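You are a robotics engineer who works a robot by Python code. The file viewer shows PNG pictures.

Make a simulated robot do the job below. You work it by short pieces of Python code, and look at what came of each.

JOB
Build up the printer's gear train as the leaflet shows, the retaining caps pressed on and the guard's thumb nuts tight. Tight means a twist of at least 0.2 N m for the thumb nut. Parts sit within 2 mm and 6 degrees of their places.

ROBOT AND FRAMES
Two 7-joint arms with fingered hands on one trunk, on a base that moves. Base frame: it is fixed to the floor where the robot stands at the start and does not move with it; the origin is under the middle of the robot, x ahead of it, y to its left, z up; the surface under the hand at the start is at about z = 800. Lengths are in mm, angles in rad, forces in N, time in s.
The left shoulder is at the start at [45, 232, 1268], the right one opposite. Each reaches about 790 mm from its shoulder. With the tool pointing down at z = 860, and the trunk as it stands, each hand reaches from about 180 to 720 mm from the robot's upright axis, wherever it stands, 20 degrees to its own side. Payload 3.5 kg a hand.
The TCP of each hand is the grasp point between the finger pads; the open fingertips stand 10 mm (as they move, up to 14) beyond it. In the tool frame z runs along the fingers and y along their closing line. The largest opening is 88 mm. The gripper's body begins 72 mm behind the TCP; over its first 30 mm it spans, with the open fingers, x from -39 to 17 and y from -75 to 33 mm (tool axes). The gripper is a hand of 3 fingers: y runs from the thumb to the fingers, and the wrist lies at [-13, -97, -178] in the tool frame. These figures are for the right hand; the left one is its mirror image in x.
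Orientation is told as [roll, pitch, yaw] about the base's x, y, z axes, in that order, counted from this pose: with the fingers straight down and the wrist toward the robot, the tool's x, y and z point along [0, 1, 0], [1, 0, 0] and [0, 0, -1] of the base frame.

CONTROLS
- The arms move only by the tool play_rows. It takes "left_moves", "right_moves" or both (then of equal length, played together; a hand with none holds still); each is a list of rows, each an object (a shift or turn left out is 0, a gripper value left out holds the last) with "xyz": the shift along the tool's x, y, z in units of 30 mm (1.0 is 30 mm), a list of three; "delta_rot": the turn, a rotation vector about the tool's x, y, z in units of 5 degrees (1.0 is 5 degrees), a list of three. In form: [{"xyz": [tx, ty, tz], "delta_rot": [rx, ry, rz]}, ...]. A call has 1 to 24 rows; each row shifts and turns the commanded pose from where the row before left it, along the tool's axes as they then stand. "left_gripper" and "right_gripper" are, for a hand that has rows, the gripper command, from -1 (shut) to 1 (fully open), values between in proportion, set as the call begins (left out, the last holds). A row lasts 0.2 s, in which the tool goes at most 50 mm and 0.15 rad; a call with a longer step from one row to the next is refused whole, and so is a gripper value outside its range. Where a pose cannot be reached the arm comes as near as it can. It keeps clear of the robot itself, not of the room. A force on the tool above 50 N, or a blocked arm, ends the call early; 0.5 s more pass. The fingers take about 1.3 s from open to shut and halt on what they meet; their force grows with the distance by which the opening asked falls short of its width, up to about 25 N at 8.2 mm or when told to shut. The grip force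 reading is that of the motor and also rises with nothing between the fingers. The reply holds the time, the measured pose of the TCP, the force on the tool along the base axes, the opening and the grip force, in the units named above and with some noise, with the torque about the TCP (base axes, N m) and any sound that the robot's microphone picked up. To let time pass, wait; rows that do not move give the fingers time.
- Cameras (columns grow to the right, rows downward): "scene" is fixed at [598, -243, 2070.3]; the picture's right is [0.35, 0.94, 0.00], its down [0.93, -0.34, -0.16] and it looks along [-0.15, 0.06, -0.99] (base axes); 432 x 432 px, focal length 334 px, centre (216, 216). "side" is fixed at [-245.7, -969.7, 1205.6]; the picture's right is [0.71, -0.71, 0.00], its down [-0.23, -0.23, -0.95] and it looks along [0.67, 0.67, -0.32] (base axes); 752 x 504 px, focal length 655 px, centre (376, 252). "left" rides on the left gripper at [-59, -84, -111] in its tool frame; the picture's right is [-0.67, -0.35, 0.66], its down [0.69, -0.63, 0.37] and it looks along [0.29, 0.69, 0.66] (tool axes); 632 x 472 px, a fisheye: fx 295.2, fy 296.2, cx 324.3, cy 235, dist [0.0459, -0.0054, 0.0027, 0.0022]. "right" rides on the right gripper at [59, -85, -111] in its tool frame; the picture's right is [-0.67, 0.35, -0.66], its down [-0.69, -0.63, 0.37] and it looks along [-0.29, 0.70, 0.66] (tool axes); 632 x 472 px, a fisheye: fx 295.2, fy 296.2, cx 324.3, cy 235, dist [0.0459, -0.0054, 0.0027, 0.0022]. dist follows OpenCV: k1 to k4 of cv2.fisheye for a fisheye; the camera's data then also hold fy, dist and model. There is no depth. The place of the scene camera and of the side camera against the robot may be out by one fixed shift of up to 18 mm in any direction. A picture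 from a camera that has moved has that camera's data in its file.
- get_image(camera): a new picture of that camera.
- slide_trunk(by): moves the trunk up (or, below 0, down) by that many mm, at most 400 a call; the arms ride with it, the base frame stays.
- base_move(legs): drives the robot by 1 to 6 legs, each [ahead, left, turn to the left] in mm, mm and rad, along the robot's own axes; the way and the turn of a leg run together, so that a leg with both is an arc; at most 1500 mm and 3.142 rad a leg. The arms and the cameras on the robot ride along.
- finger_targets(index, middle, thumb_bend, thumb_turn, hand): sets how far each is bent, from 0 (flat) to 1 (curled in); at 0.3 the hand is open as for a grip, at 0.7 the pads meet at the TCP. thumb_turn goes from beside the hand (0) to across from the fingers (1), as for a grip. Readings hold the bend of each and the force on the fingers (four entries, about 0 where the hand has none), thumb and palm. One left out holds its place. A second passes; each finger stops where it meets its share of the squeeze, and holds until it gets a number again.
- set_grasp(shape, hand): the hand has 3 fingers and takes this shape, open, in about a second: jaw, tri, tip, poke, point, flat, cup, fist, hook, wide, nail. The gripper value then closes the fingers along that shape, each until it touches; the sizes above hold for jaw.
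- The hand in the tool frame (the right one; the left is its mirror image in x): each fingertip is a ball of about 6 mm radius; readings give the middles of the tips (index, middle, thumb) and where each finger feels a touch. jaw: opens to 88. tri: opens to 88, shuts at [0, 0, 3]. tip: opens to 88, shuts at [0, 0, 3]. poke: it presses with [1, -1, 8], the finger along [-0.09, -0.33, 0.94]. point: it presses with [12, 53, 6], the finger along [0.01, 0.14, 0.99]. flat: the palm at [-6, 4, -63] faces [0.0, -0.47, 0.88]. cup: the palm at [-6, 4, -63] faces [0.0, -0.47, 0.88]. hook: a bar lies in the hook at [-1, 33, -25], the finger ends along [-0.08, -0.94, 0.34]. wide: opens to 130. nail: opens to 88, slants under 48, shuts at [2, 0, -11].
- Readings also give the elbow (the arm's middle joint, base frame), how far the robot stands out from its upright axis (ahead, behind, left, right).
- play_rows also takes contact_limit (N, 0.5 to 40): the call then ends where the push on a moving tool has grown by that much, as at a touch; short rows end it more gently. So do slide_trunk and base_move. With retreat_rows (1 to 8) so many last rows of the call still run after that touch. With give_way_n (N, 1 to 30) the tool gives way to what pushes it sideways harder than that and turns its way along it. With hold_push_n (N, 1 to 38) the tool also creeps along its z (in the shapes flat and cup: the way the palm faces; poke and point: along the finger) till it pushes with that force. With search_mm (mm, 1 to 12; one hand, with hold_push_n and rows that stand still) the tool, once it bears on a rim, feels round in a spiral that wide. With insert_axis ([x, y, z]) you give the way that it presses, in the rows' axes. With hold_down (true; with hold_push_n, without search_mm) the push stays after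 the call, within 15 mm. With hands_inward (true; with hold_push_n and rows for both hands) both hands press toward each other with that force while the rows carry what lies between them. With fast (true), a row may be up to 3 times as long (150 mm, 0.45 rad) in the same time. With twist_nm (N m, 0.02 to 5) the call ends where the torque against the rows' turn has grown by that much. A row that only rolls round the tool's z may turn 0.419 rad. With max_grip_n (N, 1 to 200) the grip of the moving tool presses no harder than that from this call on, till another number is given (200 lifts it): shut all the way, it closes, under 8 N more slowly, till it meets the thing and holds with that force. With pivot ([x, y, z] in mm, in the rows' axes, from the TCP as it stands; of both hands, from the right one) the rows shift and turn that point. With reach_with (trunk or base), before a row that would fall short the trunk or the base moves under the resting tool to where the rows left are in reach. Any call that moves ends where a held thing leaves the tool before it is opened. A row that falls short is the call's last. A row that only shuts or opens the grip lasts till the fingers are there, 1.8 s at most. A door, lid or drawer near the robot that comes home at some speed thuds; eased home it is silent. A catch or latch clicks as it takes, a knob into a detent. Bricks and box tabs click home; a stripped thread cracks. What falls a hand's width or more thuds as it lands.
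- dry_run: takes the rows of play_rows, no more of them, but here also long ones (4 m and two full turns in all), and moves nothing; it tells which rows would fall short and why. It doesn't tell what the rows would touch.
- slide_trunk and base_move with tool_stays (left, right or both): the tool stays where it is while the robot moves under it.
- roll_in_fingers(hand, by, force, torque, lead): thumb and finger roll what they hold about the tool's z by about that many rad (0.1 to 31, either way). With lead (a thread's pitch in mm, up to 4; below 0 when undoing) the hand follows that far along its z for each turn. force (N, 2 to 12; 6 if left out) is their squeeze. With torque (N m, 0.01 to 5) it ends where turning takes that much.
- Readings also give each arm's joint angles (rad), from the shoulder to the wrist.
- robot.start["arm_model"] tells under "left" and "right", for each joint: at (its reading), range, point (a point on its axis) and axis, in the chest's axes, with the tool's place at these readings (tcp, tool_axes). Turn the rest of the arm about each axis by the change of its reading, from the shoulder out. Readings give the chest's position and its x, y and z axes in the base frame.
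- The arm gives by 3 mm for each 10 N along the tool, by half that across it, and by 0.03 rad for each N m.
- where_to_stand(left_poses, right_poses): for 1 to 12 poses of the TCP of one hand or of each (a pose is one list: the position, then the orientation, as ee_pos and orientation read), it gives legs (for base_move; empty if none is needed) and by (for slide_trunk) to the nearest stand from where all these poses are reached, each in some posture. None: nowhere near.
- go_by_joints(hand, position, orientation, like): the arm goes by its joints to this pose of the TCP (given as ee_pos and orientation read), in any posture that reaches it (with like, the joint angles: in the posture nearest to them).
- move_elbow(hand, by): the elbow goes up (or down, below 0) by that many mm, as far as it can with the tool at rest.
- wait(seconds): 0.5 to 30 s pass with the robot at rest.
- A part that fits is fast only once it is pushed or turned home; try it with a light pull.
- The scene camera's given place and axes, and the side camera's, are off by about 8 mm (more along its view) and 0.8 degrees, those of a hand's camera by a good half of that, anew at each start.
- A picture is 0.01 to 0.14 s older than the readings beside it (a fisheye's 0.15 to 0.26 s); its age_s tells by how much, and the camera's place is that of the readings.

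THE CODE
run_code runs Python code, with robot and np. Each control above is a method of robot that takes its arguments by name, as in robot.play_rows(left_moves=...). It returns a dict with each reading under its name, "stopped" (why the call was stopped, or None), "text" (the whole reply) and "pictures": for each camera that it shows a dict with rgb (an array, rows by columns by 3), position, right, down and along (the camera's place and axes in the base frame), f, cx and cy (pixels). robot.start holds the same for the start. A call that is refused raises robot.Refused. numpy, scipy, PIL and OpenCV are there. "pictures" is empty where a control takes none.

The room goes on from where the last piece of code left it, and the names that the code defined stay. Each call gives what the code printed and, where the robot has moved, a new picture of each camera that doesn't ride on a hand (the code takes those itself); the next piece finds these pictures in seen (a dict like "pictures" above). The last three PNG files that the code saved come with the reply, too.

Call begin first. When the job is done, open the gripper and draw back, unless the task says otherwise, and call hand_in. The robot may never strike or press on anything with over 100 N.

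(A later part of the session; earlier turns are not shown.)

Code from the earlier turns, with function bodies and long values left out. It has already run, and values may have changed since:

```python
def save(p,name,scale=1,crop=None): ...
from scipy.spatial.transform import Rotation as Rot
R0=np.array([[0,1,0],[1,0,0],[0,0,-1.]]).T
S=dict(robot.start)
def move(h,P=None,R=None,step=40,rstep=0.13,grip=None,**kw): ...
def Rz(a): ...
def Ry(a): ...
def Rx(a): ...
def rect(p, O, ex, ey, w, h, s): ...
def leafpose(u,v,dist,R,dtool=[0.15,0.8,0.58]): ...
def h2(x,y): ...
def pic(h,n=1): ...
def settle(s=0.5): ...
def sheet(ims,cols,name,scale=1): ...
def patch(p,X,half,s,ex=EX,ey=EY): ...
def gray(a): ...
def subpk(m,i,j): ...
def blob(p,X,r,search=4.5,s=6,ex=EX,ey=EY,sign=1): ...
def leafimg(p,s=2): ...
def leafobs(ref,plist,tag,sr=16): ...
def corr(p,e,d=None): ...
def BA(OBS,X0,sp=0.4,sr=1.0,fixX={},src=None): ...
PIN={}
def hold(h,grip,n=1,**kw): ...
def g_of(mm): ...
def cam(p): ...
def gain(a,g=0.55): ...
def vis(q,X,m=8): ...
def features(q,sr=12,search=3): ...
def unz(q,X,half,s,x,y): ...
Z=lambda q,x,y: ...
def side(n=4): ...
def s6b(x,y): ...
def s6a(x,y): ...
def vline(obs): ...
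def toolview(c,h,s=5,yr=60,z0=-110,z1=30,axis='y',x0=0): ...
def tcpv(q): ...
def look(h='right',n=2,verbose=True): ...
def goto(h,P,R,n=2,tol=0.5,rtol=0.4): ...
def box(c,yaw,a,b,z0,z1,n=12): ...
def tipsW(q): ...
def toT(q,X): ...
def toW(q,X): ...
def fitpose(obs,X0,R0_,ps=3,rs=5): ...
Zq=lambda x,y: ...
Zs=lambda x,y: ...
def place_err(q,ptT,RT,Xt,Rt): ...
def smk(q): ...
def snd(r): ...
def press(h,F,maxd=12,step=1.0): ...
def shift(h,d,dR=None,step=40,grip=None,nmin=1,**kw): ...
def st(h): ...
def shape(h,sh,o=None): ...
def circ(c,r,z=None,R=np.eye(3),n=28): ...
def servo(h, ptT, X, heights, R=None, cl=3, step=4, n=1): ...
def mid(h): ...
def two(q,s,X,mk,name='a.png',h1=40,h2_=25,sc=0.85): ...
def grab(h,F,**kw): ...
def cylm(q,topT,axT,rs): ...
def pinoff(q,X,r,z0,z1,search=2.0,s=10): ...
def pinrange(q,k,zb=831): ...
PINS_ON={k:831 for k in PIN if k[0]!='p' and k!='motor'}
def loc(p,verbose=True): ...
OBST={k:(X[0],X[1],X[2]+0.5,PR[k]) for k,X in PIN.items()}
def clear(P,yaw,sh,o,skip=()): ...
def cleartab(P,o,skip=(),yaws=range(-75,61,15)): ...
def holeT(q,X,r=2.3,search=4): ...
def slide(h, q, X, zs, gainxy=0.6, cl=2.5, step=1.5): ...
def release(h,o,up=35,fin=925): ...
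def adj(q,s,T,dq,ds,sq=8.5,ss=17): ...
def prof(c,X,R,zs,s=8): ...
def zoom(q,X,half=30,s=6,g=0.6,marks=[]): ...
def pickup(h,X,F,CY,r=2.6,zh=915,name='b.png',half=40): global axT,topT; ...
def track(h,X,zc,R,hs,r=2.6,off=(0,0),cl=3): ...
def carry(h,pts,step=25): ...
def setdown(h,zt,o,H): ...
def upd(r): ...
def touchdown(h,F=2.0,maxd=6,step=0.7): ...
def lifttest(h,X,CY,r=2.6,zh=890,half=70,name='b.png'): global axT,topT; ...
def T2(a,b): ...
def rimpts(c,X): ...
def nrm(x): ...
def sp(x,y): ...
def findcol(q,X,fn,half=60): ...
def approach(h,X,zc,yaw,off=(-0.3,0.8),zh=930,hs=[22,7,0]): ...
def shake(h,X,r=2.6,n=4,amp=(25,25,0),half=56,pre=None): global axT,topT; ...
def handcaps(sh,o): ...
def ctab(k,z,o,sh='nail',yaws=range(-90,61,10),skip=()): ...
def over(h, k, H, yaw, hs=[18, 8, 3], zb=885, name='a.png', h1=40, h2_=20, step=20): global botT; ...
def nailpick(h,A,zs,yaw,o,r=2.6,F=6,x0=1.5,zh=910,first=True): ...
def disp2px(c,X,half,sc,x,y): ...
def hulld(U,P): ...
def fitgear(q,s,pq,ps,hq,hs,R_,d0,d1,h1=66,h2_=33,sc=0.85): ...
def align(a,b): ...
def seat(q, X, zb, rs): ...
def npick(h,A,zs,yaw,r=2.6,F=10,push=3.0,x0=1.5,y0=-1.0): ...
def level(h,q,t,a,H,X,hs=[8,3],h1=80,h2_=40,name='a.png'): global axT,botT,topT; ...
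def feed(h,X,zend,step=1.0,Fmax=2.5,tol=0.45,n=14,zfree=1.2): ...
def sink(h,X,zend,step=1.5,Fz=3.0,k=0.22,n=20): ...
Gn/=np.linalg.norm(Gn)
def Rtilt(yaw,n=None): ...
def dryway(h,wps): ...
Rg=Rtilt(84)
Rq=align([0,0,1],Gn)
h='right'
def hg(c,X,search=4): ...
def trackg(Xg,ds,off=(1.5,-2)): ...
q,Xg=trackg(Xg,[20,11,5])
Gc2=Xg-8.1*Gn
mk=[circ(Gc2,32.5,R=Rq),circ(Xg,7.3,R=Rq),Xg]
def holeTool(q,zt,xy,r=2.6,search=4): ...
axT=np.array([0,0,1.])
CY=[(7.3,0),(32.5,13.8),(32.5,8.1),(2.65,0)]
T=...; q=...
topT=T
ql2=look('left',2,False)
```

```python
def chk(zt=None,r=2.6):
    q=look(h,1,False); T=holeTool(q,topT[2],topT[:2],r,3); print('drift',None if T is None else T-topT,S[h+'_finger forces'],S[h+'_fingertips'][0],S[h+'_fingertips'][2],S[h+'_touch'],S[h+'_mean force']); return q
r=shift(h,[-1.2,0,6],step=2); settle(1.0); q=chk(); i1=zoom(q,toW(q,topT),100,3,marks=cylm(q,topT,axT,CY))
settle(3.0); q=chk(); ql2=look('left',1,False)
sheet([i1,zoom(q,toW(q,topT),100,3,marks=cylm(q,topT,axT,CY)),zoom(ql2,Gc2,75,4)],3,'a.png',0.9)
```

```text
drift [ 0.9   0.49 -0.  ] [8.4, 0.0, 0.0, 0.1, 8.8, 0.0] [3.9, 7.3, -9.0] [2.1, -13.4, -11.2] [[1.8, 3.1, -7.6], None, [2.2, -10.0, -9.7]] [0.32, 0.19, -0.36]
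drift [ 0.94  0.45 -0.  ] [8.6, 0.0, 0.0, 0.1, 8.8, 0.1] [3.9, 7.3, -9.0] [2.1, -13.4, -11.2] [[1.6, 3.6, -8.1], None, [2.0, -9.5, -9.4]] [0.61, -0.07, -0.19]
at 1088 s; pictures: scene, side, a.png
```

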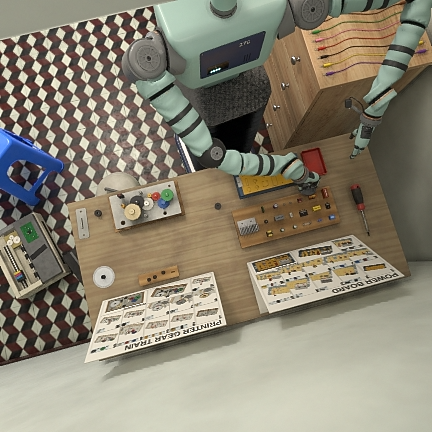

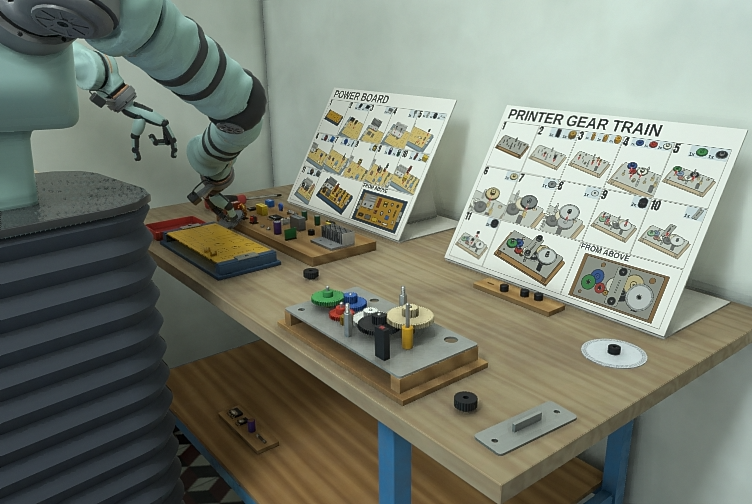

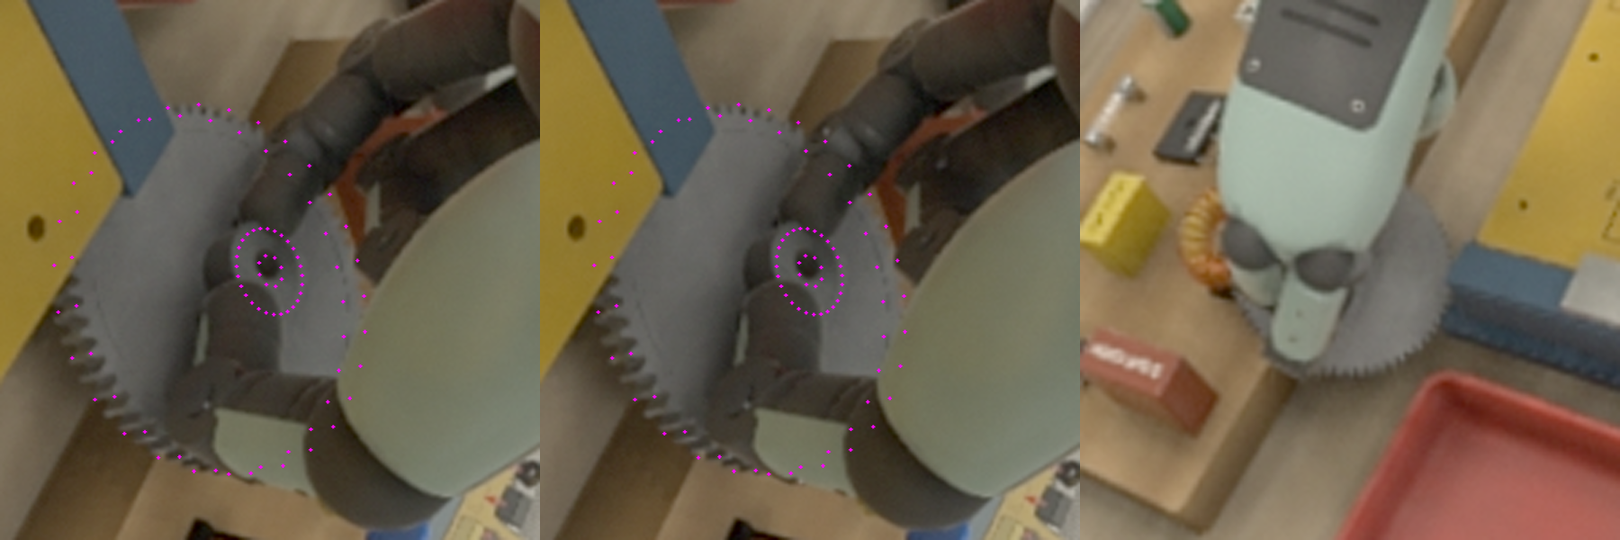

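```python
topT=holeTool(q,topT[2],topT[:2])
r=shift(h,[0,0,33],step=4,contact_limit=3.5); assert not r['stopped']; q=chk()
assert S[h+'_finger forces'][0]>3
r=move(h,[445,170,856],Rz(84)@R0,step=6,rstep=0.05); q=chk(); print(S[h+'_elbow'])
ql2=look('left',1,False)
sheet([zoom(q,toW(q,topT),100,3,marks=cylm(q,topT,axT,CY)),zoom(ql2,Gc2,100,3)],2,'a.png')
```

```text
drift [-0.6   0.79 -0.  ] [8.3, 0.0, 0.1, 0.1, 8.4, 0.1] [4.5, 6.9, -11.3] [0.5, -13.7, -10.4] [[4.7, 2.8, -9.9], None, [1.9, -10.2, -10.3]] [0.08, 0.19, -0.4]
drift [0.71 0.49 0.  ] [9.6, 0.0, 0.1, 0.0, 9.7, 0.0] [4.5, 6.9, -11.3] [1.3, -13.8, -11.3] [[5.6, 3.1, -11.1], None, [2.9, -9.8, -11.1]] [0.1, -0.04, -0.38]
[308.3, -170.6, 1123.6]
at 1094 s; pictures: scene, side, a.png
```

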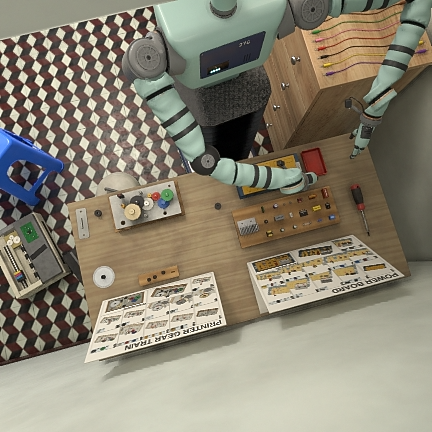

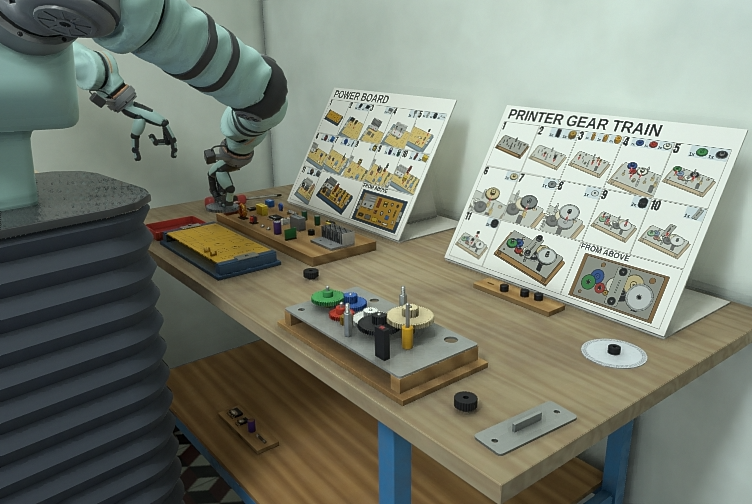

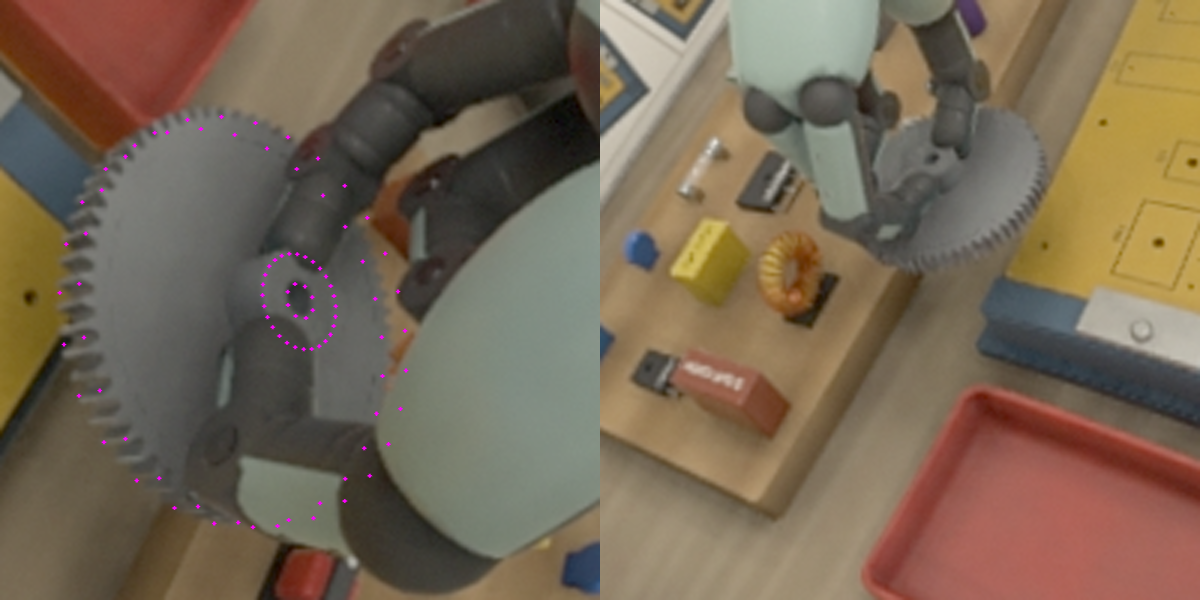

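```python
for P,yaw in [([390,120,855],80),([385,-20,853],60),([400,-130,850],40),([420,-235,845],10)]:
    r=move(h,P,Rz(yaw)@R0,step=14,rstep=0.06); assert not r['stopped']; q=chk(); assert S[h+'_finger forces'][0]>3
print(S[h+'_elbow']); s=side(4); botT=topT+13.8*axT
two(q,s,toW(q,botT),cylm(q,topT,axT,CY),'a.png',80,40)
```

```text
drift [ 0.55  0.24 -0.  ] [8.8, 0.0, 0.0, 0.0, 8.9, 0.0] [5.4, 7.8, -11.0] [2.2, -14.1, -10.8] [[4.0, 2.9, -10.3], None, [2.5, -10.4, -10.7]] [0.25, -0.25, -0.2]
drift [0.41 0.13 0.  ] [8.9, 0.0, 0.0, 0.0, 9.0, 0.0] [5.4, 7.8, -11.0] [2.2, -14.1, -10.8] [[4.4, 2.4, -10.9], None, [3.5, -10.0, -10.6]] [0.35, -0.05, -0.09]
drift [ 0.35 -0.01  0.  ] [11.2, 0.1, 0.0, 0.0, 10.7, 0.0] [2.6, 6.9, -9.7] [3.0, -14.9, -10.7] [[2.1, 3.9, -9.0], None, [2.0, -9.7, -8.8]] [0.1, 0.17, -0.49]
drift [-0.45  0.09 -0.  ] [10.6, 0.1, 0.0, 0.0, 10.6, 0.0] [2.6, 6.9, -9.7] [1.7, -15.3, -12.8] [[1.2, 4.2, -8.4], None, [1.0, -10.3, -9.1]] [-0.21, 0.31, -0.26]
[165.2, -483.2, 1121.5]
at 1105 s; pictures: scene, side, a.png
```

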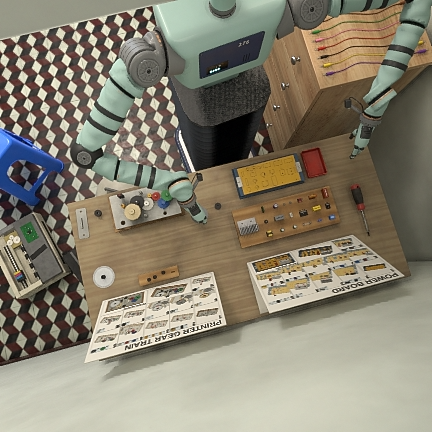

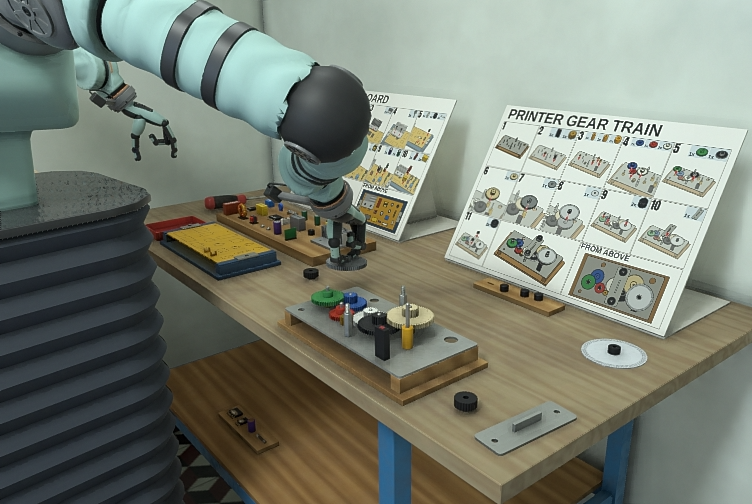

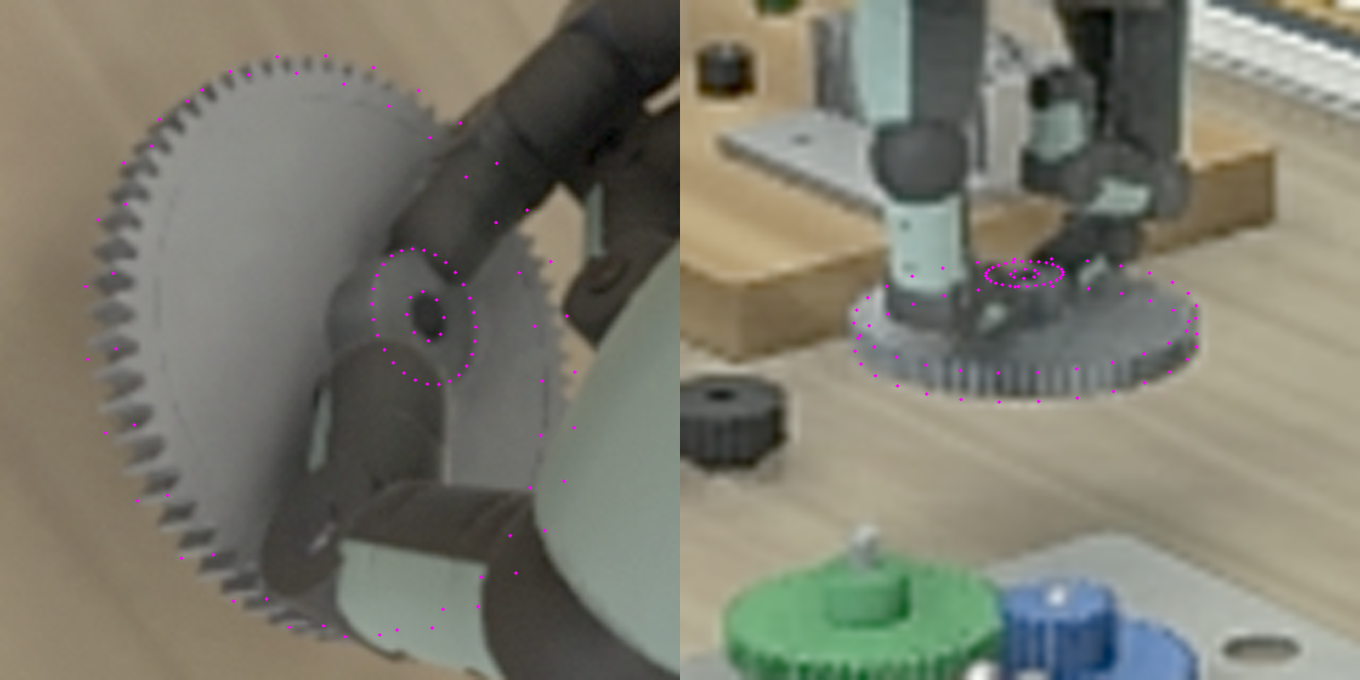

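```python
OBST['beigeG']=(*OBST['beigeG'][:2],855,31); OBST['beigeH']=(*OBST['beigeH'][:2],865.5,11)
ctab('grey',859,24,'nail',skip=['spGr'])
PINS_ON.pop('grey',None)
shift(h,[0,0,65],step=12)
print(dryway(h,[([380,-420,915],Rz(-25)@R0),([284,-486,915],Rz(-55)@R0),([284,-486,857],Rz(-55)@R0)]))
```

```text
grey -90:9(beigeG) -80:10(beigeG) -70:11(beigeG) -60:12(beigeG) -50:12(sens2) -40:6(sens2) -30:0(sens2) -20:-2(sens2) -10:-2(sens1) 0:-2(sens0) 10:-1(sens0) 20:3(sens0) 30:3(beigeH) 40:3(beigeH) 50:4(beigeH) 60:7(beigeH)
every row is in reach
right fingertips at the last pose, as now bent (base frame): [[291.0, -488.0, 867.0], [276.0, -488.0, 906.0], [275.0, -474.0, 868.0]]
at 1107 s; pictures: scene, side
```

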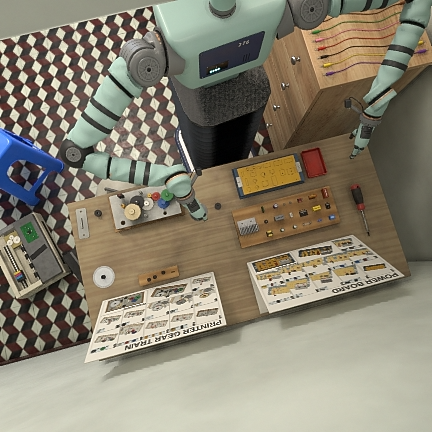

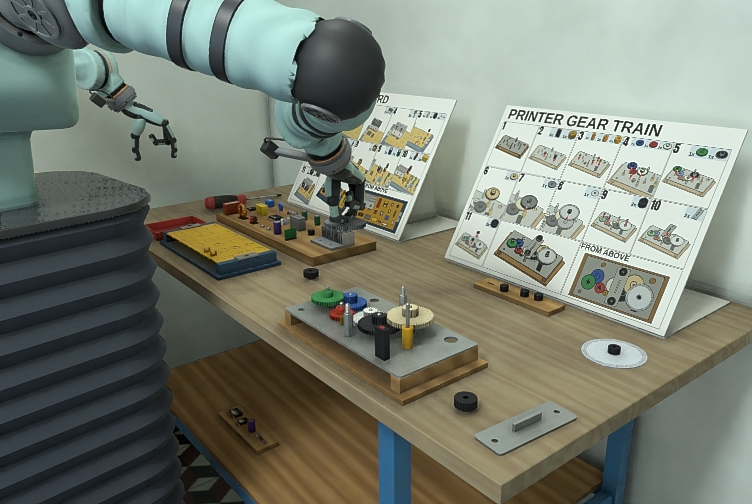

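```python
r=move(h,[380,-420,915],Rz(-25)@R0,step=15,rstep=0.06); q=chk(); assert S[h+'_finger forces'][0]>3
q,s=over(h,'grey',13.8,-55,hs=[18,10],zb=912,h1=80,h2_=40,step=12); print(toT(q,holeT(q,toW(q,topT),2.6,3))-topT)
```

```text
drift [ 0.21 -0.36 -0.  ] [8.6, 0.1, 0.0, 0.1, 8.6, 0.0] [4.8, 7.2, -9.3] [2.5, -15.2, -10.7] [[3.6, 3.5, -9.7], None, [3.0, -9.6, -10.8]] [0.3, -0.21, -0.62]
  at [-0.03  0.56 17.46] d [-1.16  0.16  0.17] F [-0.14, 0.04, -0.56]
  at [-0.38  0.59  9.7 ] d [-0.66  0.74 -0.2 ] F [-0.37, -0.05, -0.34]
elbow [55.1, -541.3, 1284.2] [9.9, 0.0, 0.0, 0.1, 9.9, 0.1]
  hole (array([ 283.85, -484.74,  912.04]), 34.5)
[ 0.54 -0.09  0.  ]
at 1116 s; pictures: scene, side, a.png
```

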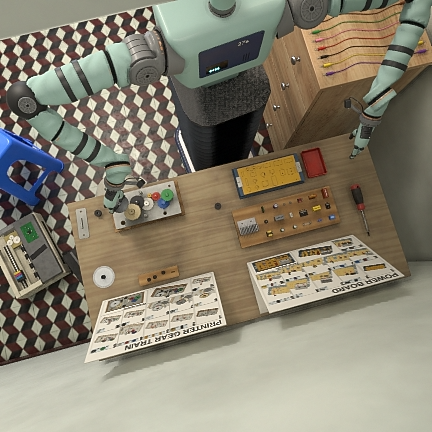

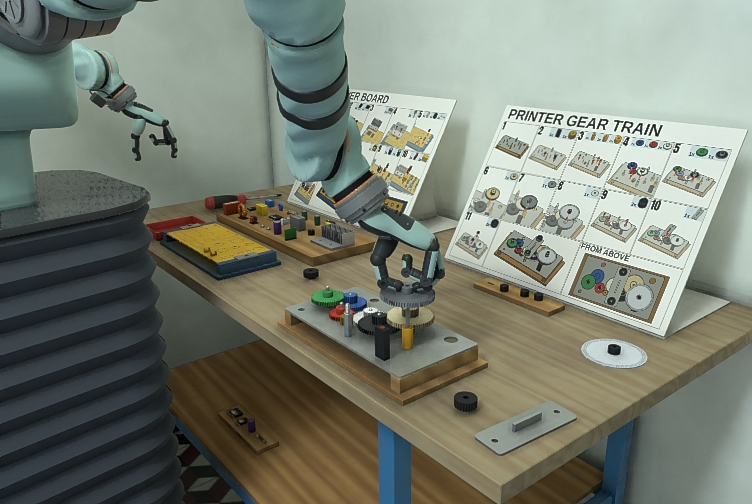

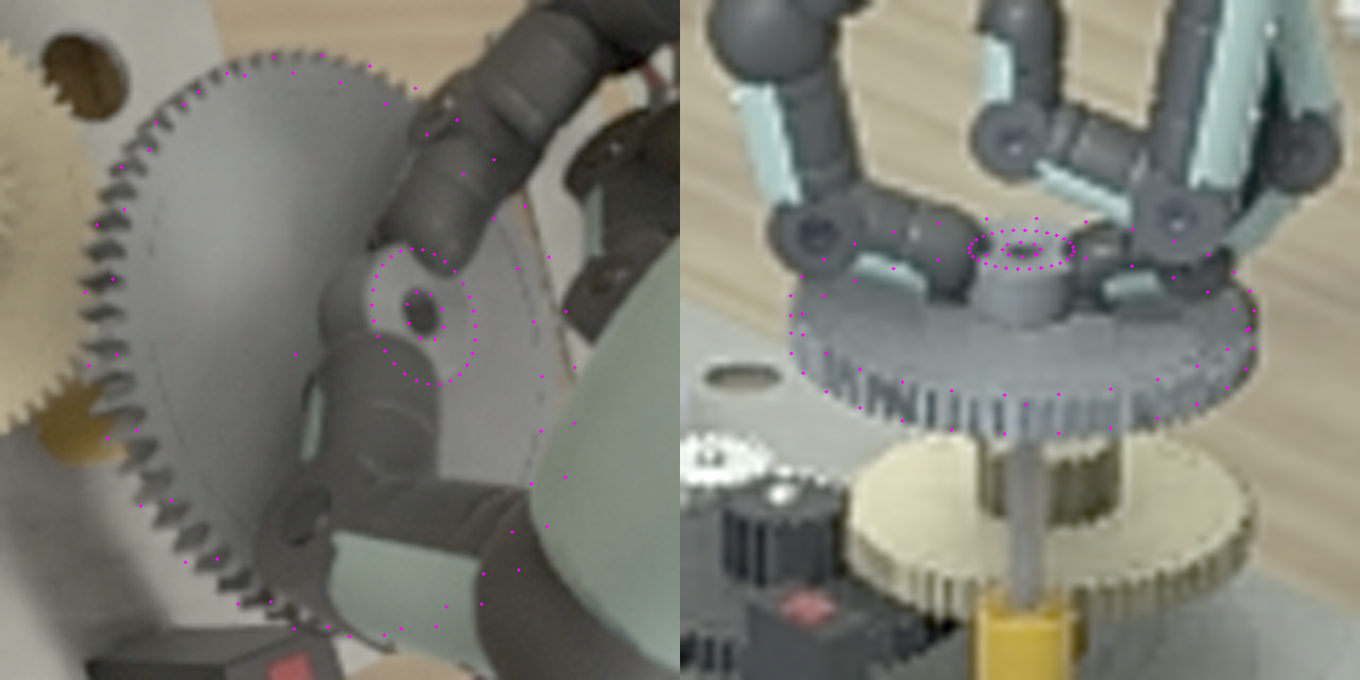

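```python
pq=[(300,50),(250,57),(195,85),(150,120),(112,170),(87,225),(80,290),(88,345),(100,410),(135,490),(175,548),(235,598),(300,632),(375,68),(410,95),(530,210),(555,265),(570,320),(577,365)]
ps=[(x-680,y) for x,y in [(790,320),(795,365),(840,398),(910,422),(1000,434),(1090,432),(1170,412),(1235,380),(1258,335),(1245,285)]]
t_,a_=fitgear(q,s,pq,ps,(421,313),(1024-680,251),32.7,8.1,13.8,80,40)
print(t_,toW(q,t_+13.8*a_)-PIN['grey'], q['Rv']@a_)
q,s=level(h,q,t_,a_,13.8,PIN['grey'],[7,3.5])
```

```text
shift [0.3  0.51 0.3 ] axis [-0.02 -0.01  1.  ] tilt 1.1 dr 0.08 rms 1.03
[  3.29  -3.42 -12.5 ] [-0.1   0.28  9.4 ] [-0.02 -0.   -1.  ]
  at [-0.65 -0.19  6.26] d [-1.26  0.94 -0.5 ] F [0.2, -0.32, -0.12]
  at [0.43 0.07 3.58] d [-1.34  0.38 -0.46] F [0.18, -0.32, -0.46]
tilt 0.06 [9.7, 0.0, 0.0, 0.0, 9.7, 0.1]
at 1119 s; pictures: scene, side, a.png
```

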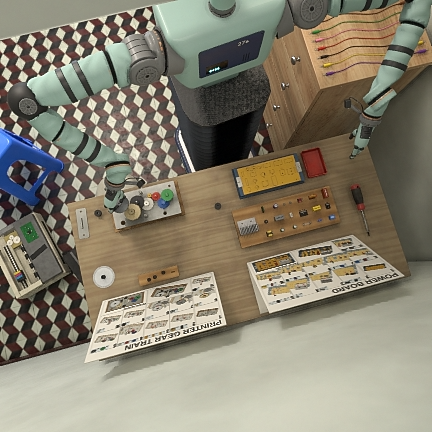

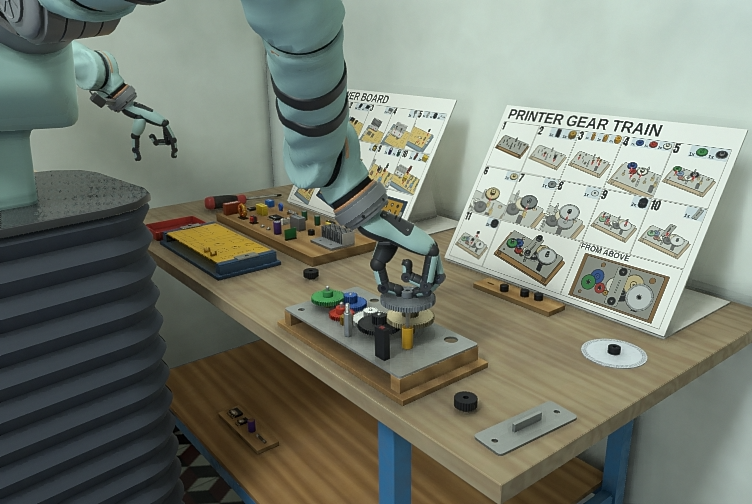

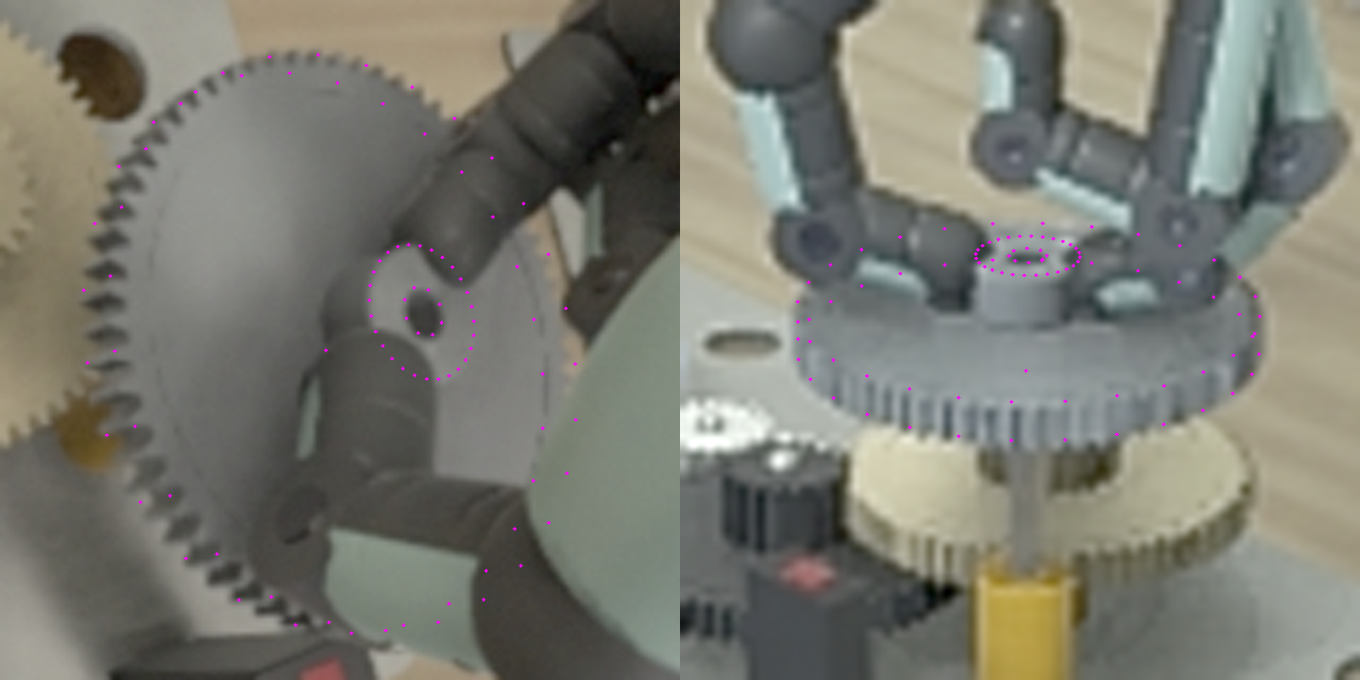

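```python
def feed2(h,X,zend,step=0.9,n=16,Fz=2.5):
    q=look(h,1,False); f=np.zeros(3); touched=False
    for i in range(n):
        b=toW(q,botT); e=X[:2]-b[:2]
        if b[2]<=zend: break
        lat=np.linalg.norm(f[:2]); touched=touched or lat>0.9 or f[2]>0.8
        d=(np.clip(0.28*f[:2],-0.8,0.8) if lat>0.7 else np.zeros(2)) if touched else 0.5*e
        dz=-step if (f[2]<1.5 and lat<2.2) else 0
        if not touched and b[2]<X[2]+3.5 and b[2]>X[2]+1 and np.linalg.norm(e)>0.6 and i<5: dz=0
        shift(h,[*d,dz]); q=look(h,1,False); b=toW(q,botT); f=np.array(S[h+'_mean force'])
        print('  ',b-X,f,S[h+'_finger forces'][0])
        if f[2]>Fz or lat>5: q['hit']=True; break
    return q
X=PIN['grey']; q=feed2(h,X+[-0.2,0,0],X[2]-4)
s=side(4); two(q,s,toW(q,botT),cylm(q,topT,axT,CY)+[X],'a.png',80,40,0.7)
```

```text
[0.04 0.67 2.55] [-0.46 -0.35 -0.44] 10.0
   [-0.04  0.59  2.55] [ 0.05 -0.27 -0.35] 10.0
   [-0.63 -0.07  2.09] [ 0.15  0.   -0.45] 10.1
   [-0.67  0.11  1.65] [-0.3   0.04 -0.67] 10.0
   [0.99 0.13 1.62] [-0.26  0.01 -0.1 ] 10.0
   [ 0.48 -0.71  0.77] [ 0.13 -0.06 -0.32] 8.5
   [ 0.55 -0.49  0.43] [ 0.15 -0.46  0.47] 10.1
   [-0.3   0.18 -0.06] [-0.07 -0.69  3.12] 10.5
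at 1127 s; pictures: scene, side, a.png
```

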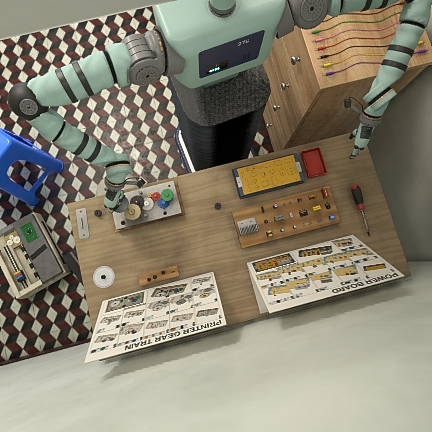

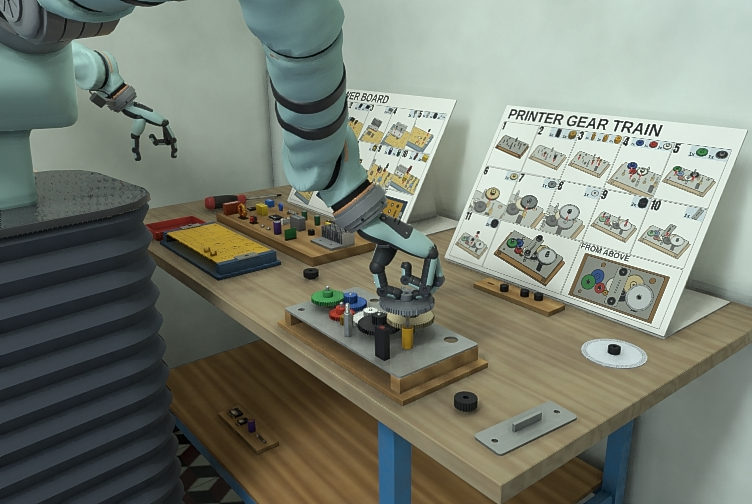

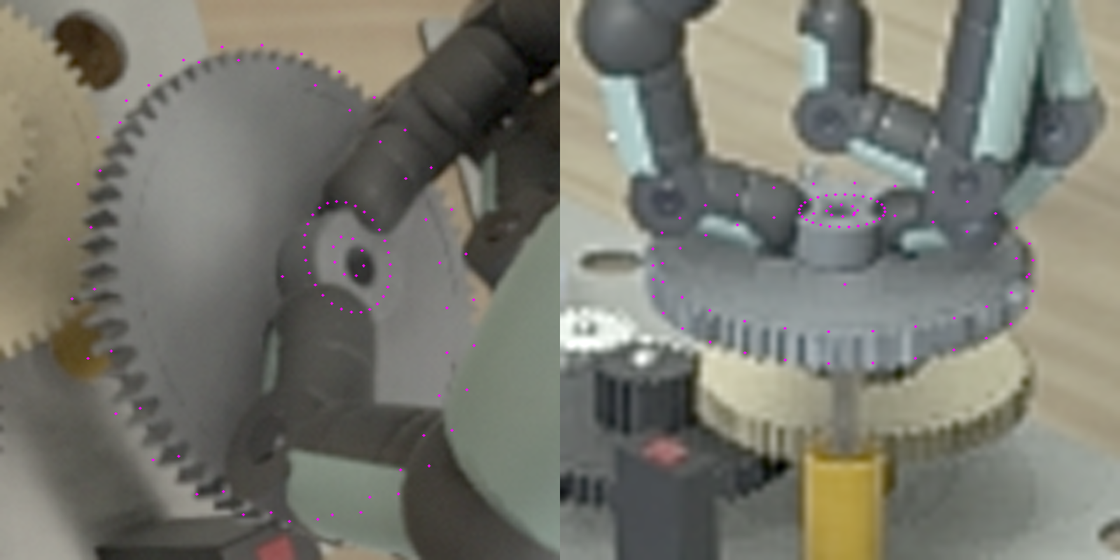

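```python
shift(h,[0,0,2.5]); q=look(h,3,False); s=side(8); print(S[h+'_mean force'],S[h+'_finger forces'],S[h+'_fingertips'],S[h+'_touch'],toW(q,botT)-X)
two(q,s,toW(q,botT),cylm(q,topT,axT,CY)+[X],'a.png',80,40)
```

```text
[0.16, -0.32, -0.11] [9.2, 0.0, 0.1, 0.1, 9.1, 0.1] [[3.4, 6.6, -9.3], [-6.9, -1.1, -48.6], [0.7, -15.2, -10.9]] [[2.1, 3.4, -10.5], None, [0.9, -9.7, -10.0]] [-0.79 -0.52  1.5 ]
at 1128 s; pictures: scene, side, a.png
```

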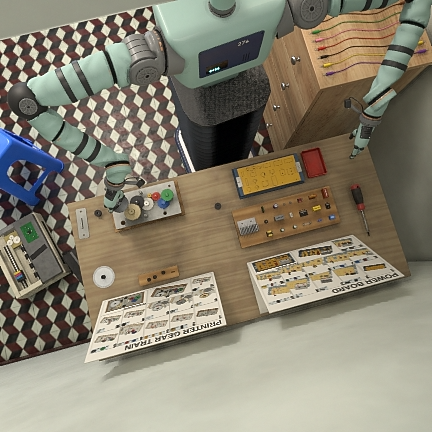

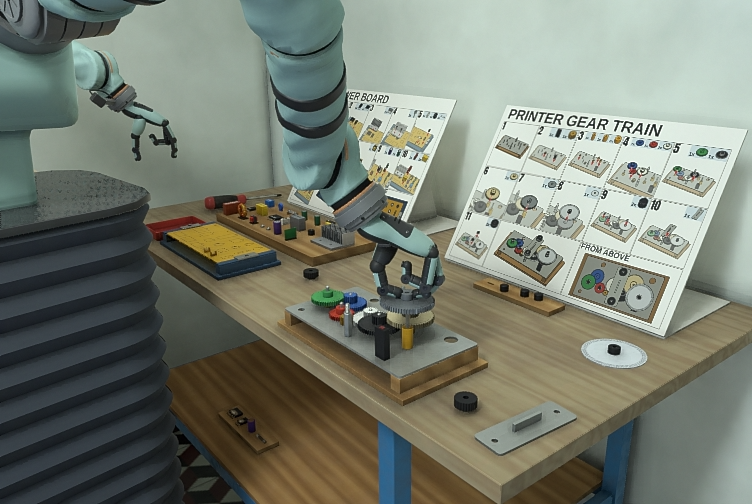

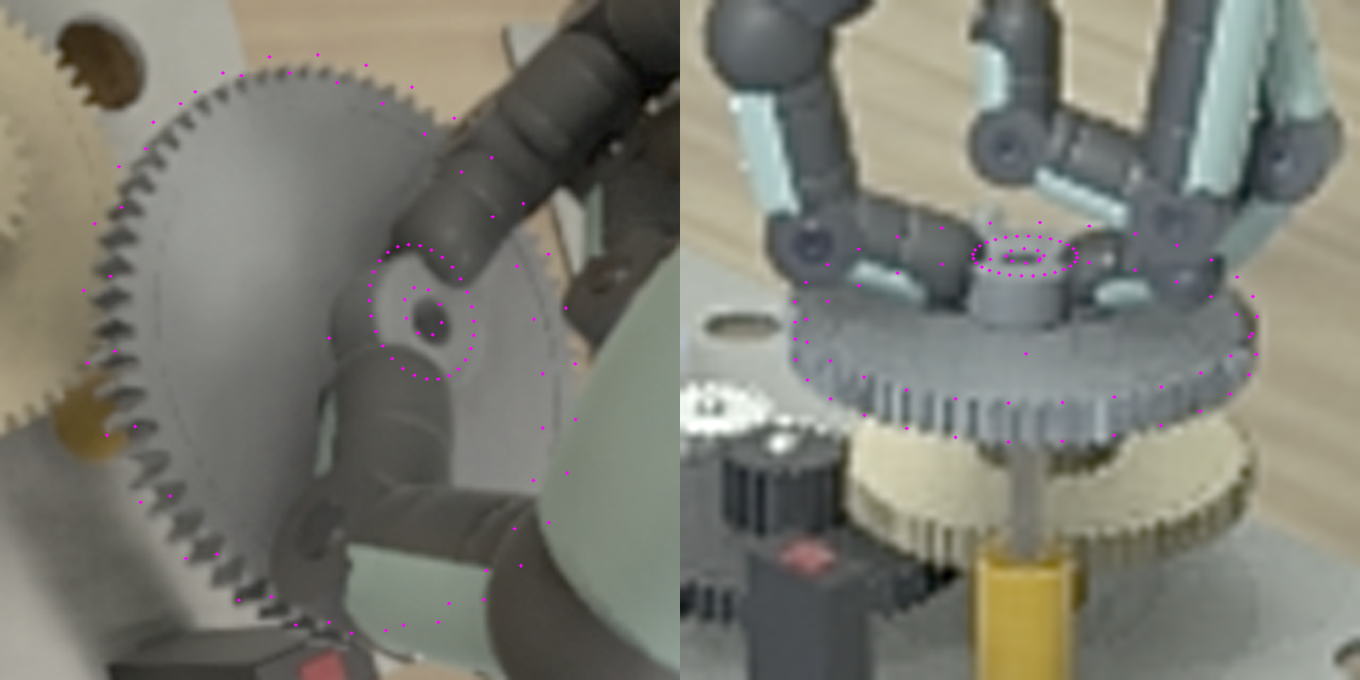

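```python
def retrack(q,H,r=2.6):
    global topT,botT
    T=holeTool(q,topT[2],topT[:2],r,3)
    if T is not None: topT=T; botT=topT+H*axT
    return T
def feed3(h,X,zend,H,step=0.8,n=14,Fz=2.5,r=2.6,zc=1.0):
    q=look(h,1,False); retrack(q,H,r); f=np.zeros(3); print('start',toW(q,botT)-X)
    for i in range(n):
        b=toW(q,botT); e=X[:2]-b[:2]
        if b[2]<=zend: break
        lat=np.linalg.norm(f[:2]); inside=b[2]<X[2]-1.0
        d=(np.clip(0.28*f[:2],-0.8,0.8) if lat>0.7 else np.zeros(2)) if (inside or lat>1.2) else 0.6*e
        dz=-step if (f[2]<1.2 and lat<2.2) else 0
        if not inside and b[2]<X[2]+zc+1.5 and np.linalg.norm(e)>0.6 and i<n-6: dz=0 if f[2]<0.6 else 0.5
        shift(h,[*d,dz]); q=look(h,1,False); retrack(q,H,r); b=toW(q,botT); f=np.array(S[h+'_mean force'])
        print('  ',b-X,f,S[h+'_finger forces'][0],topT[:2])
        if f[2]>Fz or lat>5: q['hit']=True; break
    return q
q=feed3(h,X,X[2]-4,13.8)
s=side(6); two(q,s,toW(q,botT),cylm(q,topT,axT,CY)+[X],'a.png',80,40)
```

```text
start [-2.25 -1.12  1.39]
   [-1.14 -0.23  2.4 ] [ 0.27 -0.35 -0.72] 9.1 [ 1.74 -3.75]
   [0.41 0.43 1.46] [-0.02 -0.12 -0.59] 9.1 [ 1.75 -3.75]
   [ 0.06 -0.02  0.98] [-0.1   0.12 -0.07] 9.2 [ 1.77 -3.74]
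   [-0.27  0.29  0.61] [ 0.18  0.   -0.27] 9.1 [ 1.74 -3.77]
   [ 0.37  0.1  -1.05] [-0.27 -0.07 -0.07] 9.1 [ 1.79 -3.75]
   [ 0.62  0.28 -1.74] [ 0.18  0.13 -0.02] 9.2 [ 1.81 -3.77]
   [ 0.38  0.75 -2.38] [-0.13 -0.34 -0.29] 9.2 [ 1.83 -3.78]
   [ 0.59 -0.36 -3.25] [ 0.17  0.54 -0.59] 9.0 [ 1.81 -3.79]
   [ 0.6  -0.34 -3.22] [ 0.37 -0.04 -0.47] 9.0 [ 1.83 -3.81]
   [ 0.99 -0.54 -5.24] [ 0.05  0.3  -0.38] 9.2 [ 1.91 -3.9 ]
at 1138 s; pictures: scene, side, a.png
```

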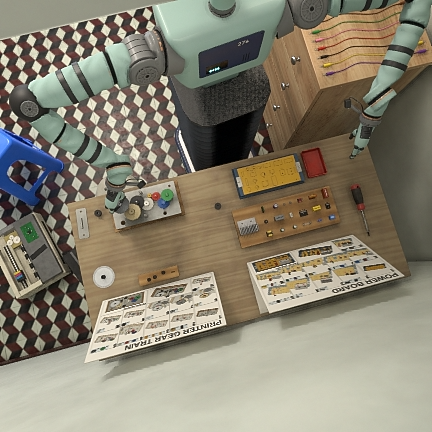

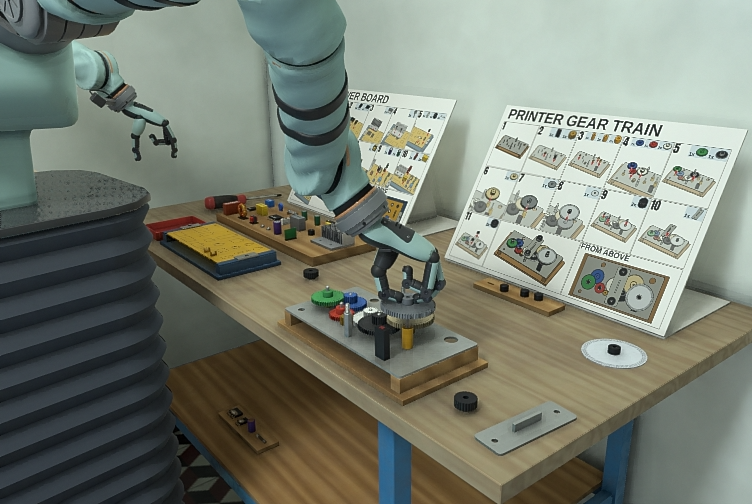

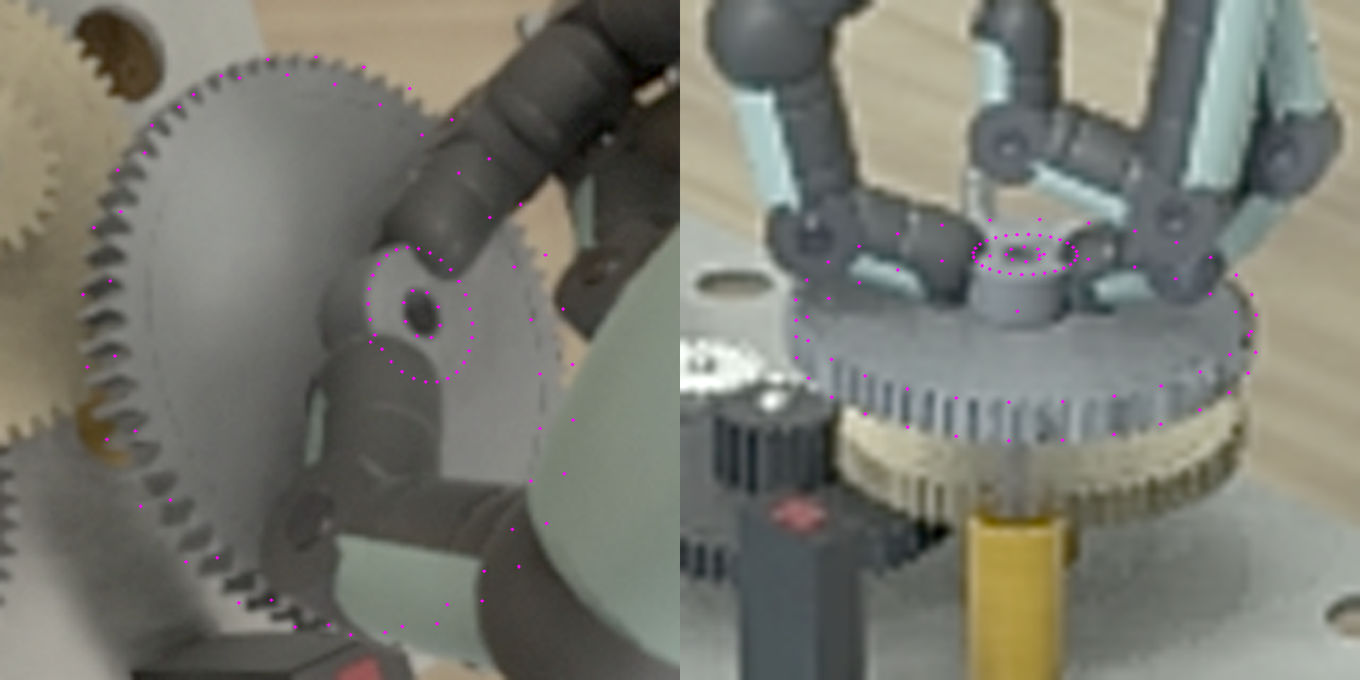

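```python
q=sink(h,X,856,step=1.8,n=24); s=side(4); print(S[h+'_finger forces'],S[h+'_touch']); two(q,s,toW(q,botT),cylm(q,topT,axT,CY)+[X],'a.png',80,40)
```

```text
[ 0.97 -0.36] 881.5 [ 0.14  0.38 -0.44] 9.2
   [0.6  0.32] 879.9 [-0.16 -0.4   0.13] 9.3
   [0.61 0.04] 878.0 [ 0.22  0.29 -0.13] 9.3
   [0.64 0.12] 876.6 [-0.37 -0.82 -0.28] 9.4
   [0.64 0.17] 875.6 [ 0.36  1.02 -0.08] 9.6
   [0.5  0.22] 872.6 [0.49 1.57 0.15] 9.7
   [0.68 0.25] 871.2 [0.57 0.21 0.01] 10.0
   [ 0.92 -0.12] 869.2 [ 0.03 -0.11 -0.17] 10.1
   [0.03 0.43] 867.4 [0.16 0.28 0.03] 10.1
   [ 1.59 -0.02] 865.5 [-1.09  0.78  0.07] 9.6
   [ 0.96 -0.34] 864.2 [-2.17  0.83  0.4 ] 9.4
   [ 0.78 -0.3 ] 861.3 [-0.56 -0.14 -0.22] 10.0
   [0.67 0.18] 860.0 [-0.48 -0.52 -0.21] 10.1
   [0.59 0.28] 858.3 [-0.47 -0.6   0.01] 10.4
   [ 0.03 -0.04] 857.6 [1.13 0.26 2.75] 12.0
   [ 0.9  -0.25] 857.0 [-0.37  0.19  5.54] 13.1
[13.1, 0.0, 0.1, 0.0, 12.9, 0.0] [[1.9, 3.8, -8.4], None, [0.2, -10.1, -8.9]]
at 1154 s; pictures: scene, side, a.png
```

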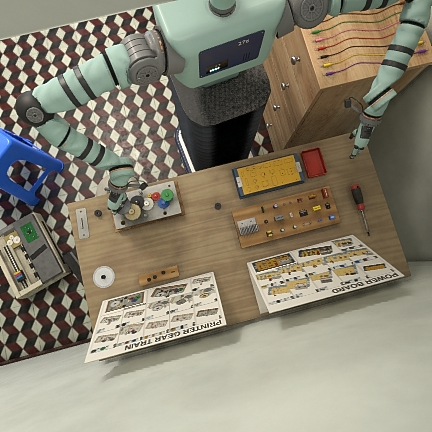

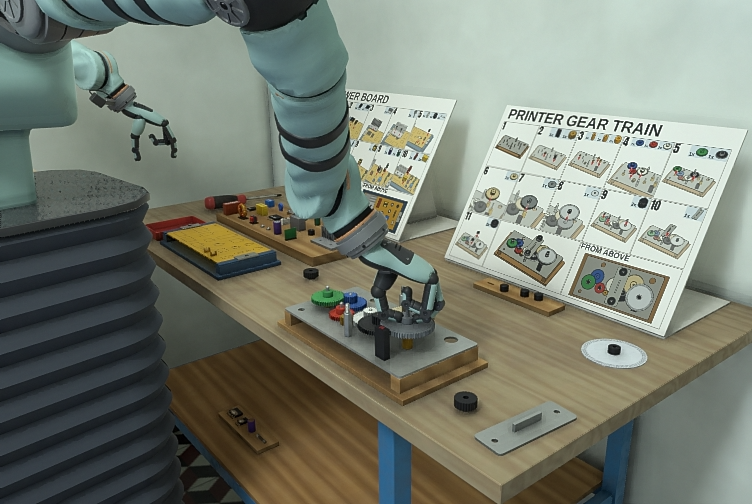

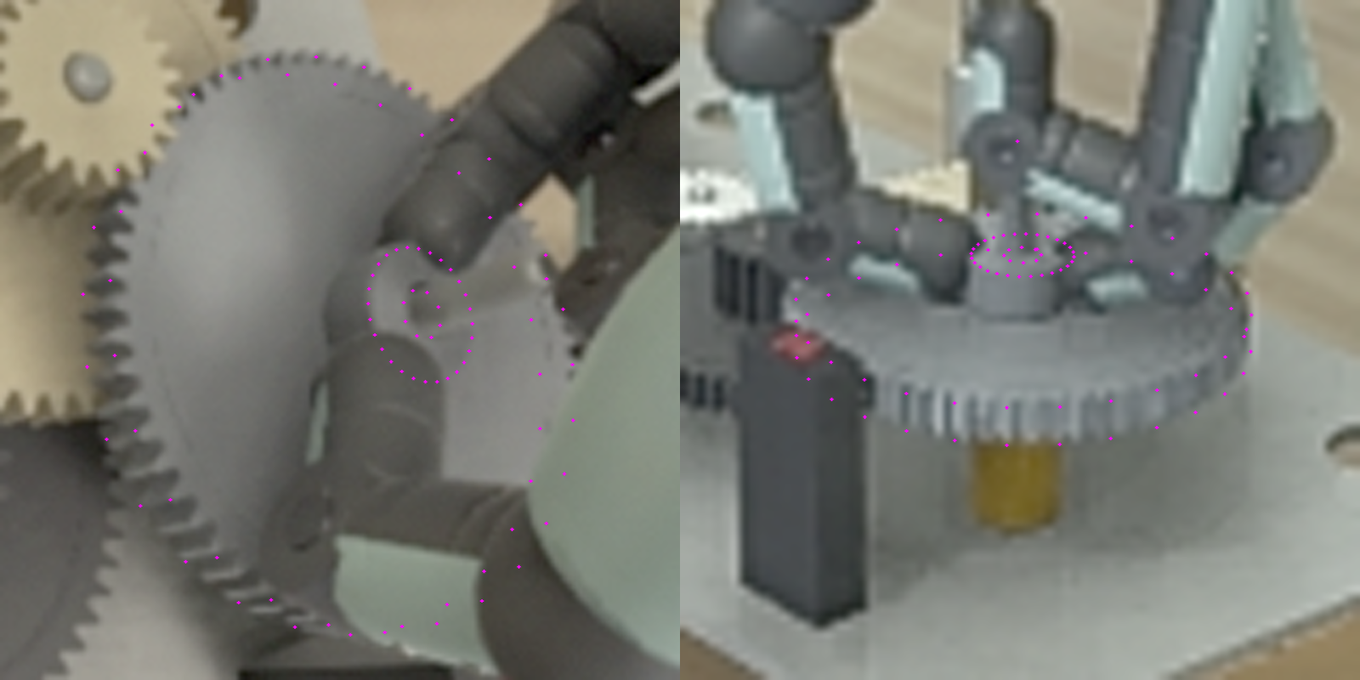

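```python
shift(h,[0,0,0.8]); q=release(h,23,up=50,fin=None)
OBST['greyG']=(PIN['grey'][0],PIN['grey'][1],864,33); OBST['greyH']=(PIN['grey'][0],PIN['grey'][1],872,7.3)
move(h,[300,-500,950],Rz(-40)@R0,step=15); q=look(h,2); s=side(6)
mk=seat(q,PIN['grey'],858,[(32.7,0),(32.7,5.7),(7.3,13.8)])+[PIN['grey']]
two(q,s,PIN['grey']-[0,0,20],mk,'b.png',66,33,0.8)
A=np.array([498.7,-649.3,810.4]); yaw=-30; R=Rz(yaw)@R0
hold(h,g_of(26),3); print(dryway(h,[([A[0],A[1],940],R),([A[0],A[1],795],R)]))
```

```text
released 24.2 [-0.08, -0.38, 3.17]
loc n 29 [] pins [] [] d [-0.79  1.05  0.78  0.04 -0.37  0.56]
  tcp vis [ 300.82 -499.51  950.61] [  0.04  -0.08 -40.28] read [ 302.1 -499.4  950.1]
every row is in reach
right fingertips at the last pose, as now bent (base frame): [[516.0, -658.0, 806.0], [492.0, -654.0, 835.0], [483.0, -639.0, 806.0]]
at 1162 s; pictures: scene, side, b.png
```

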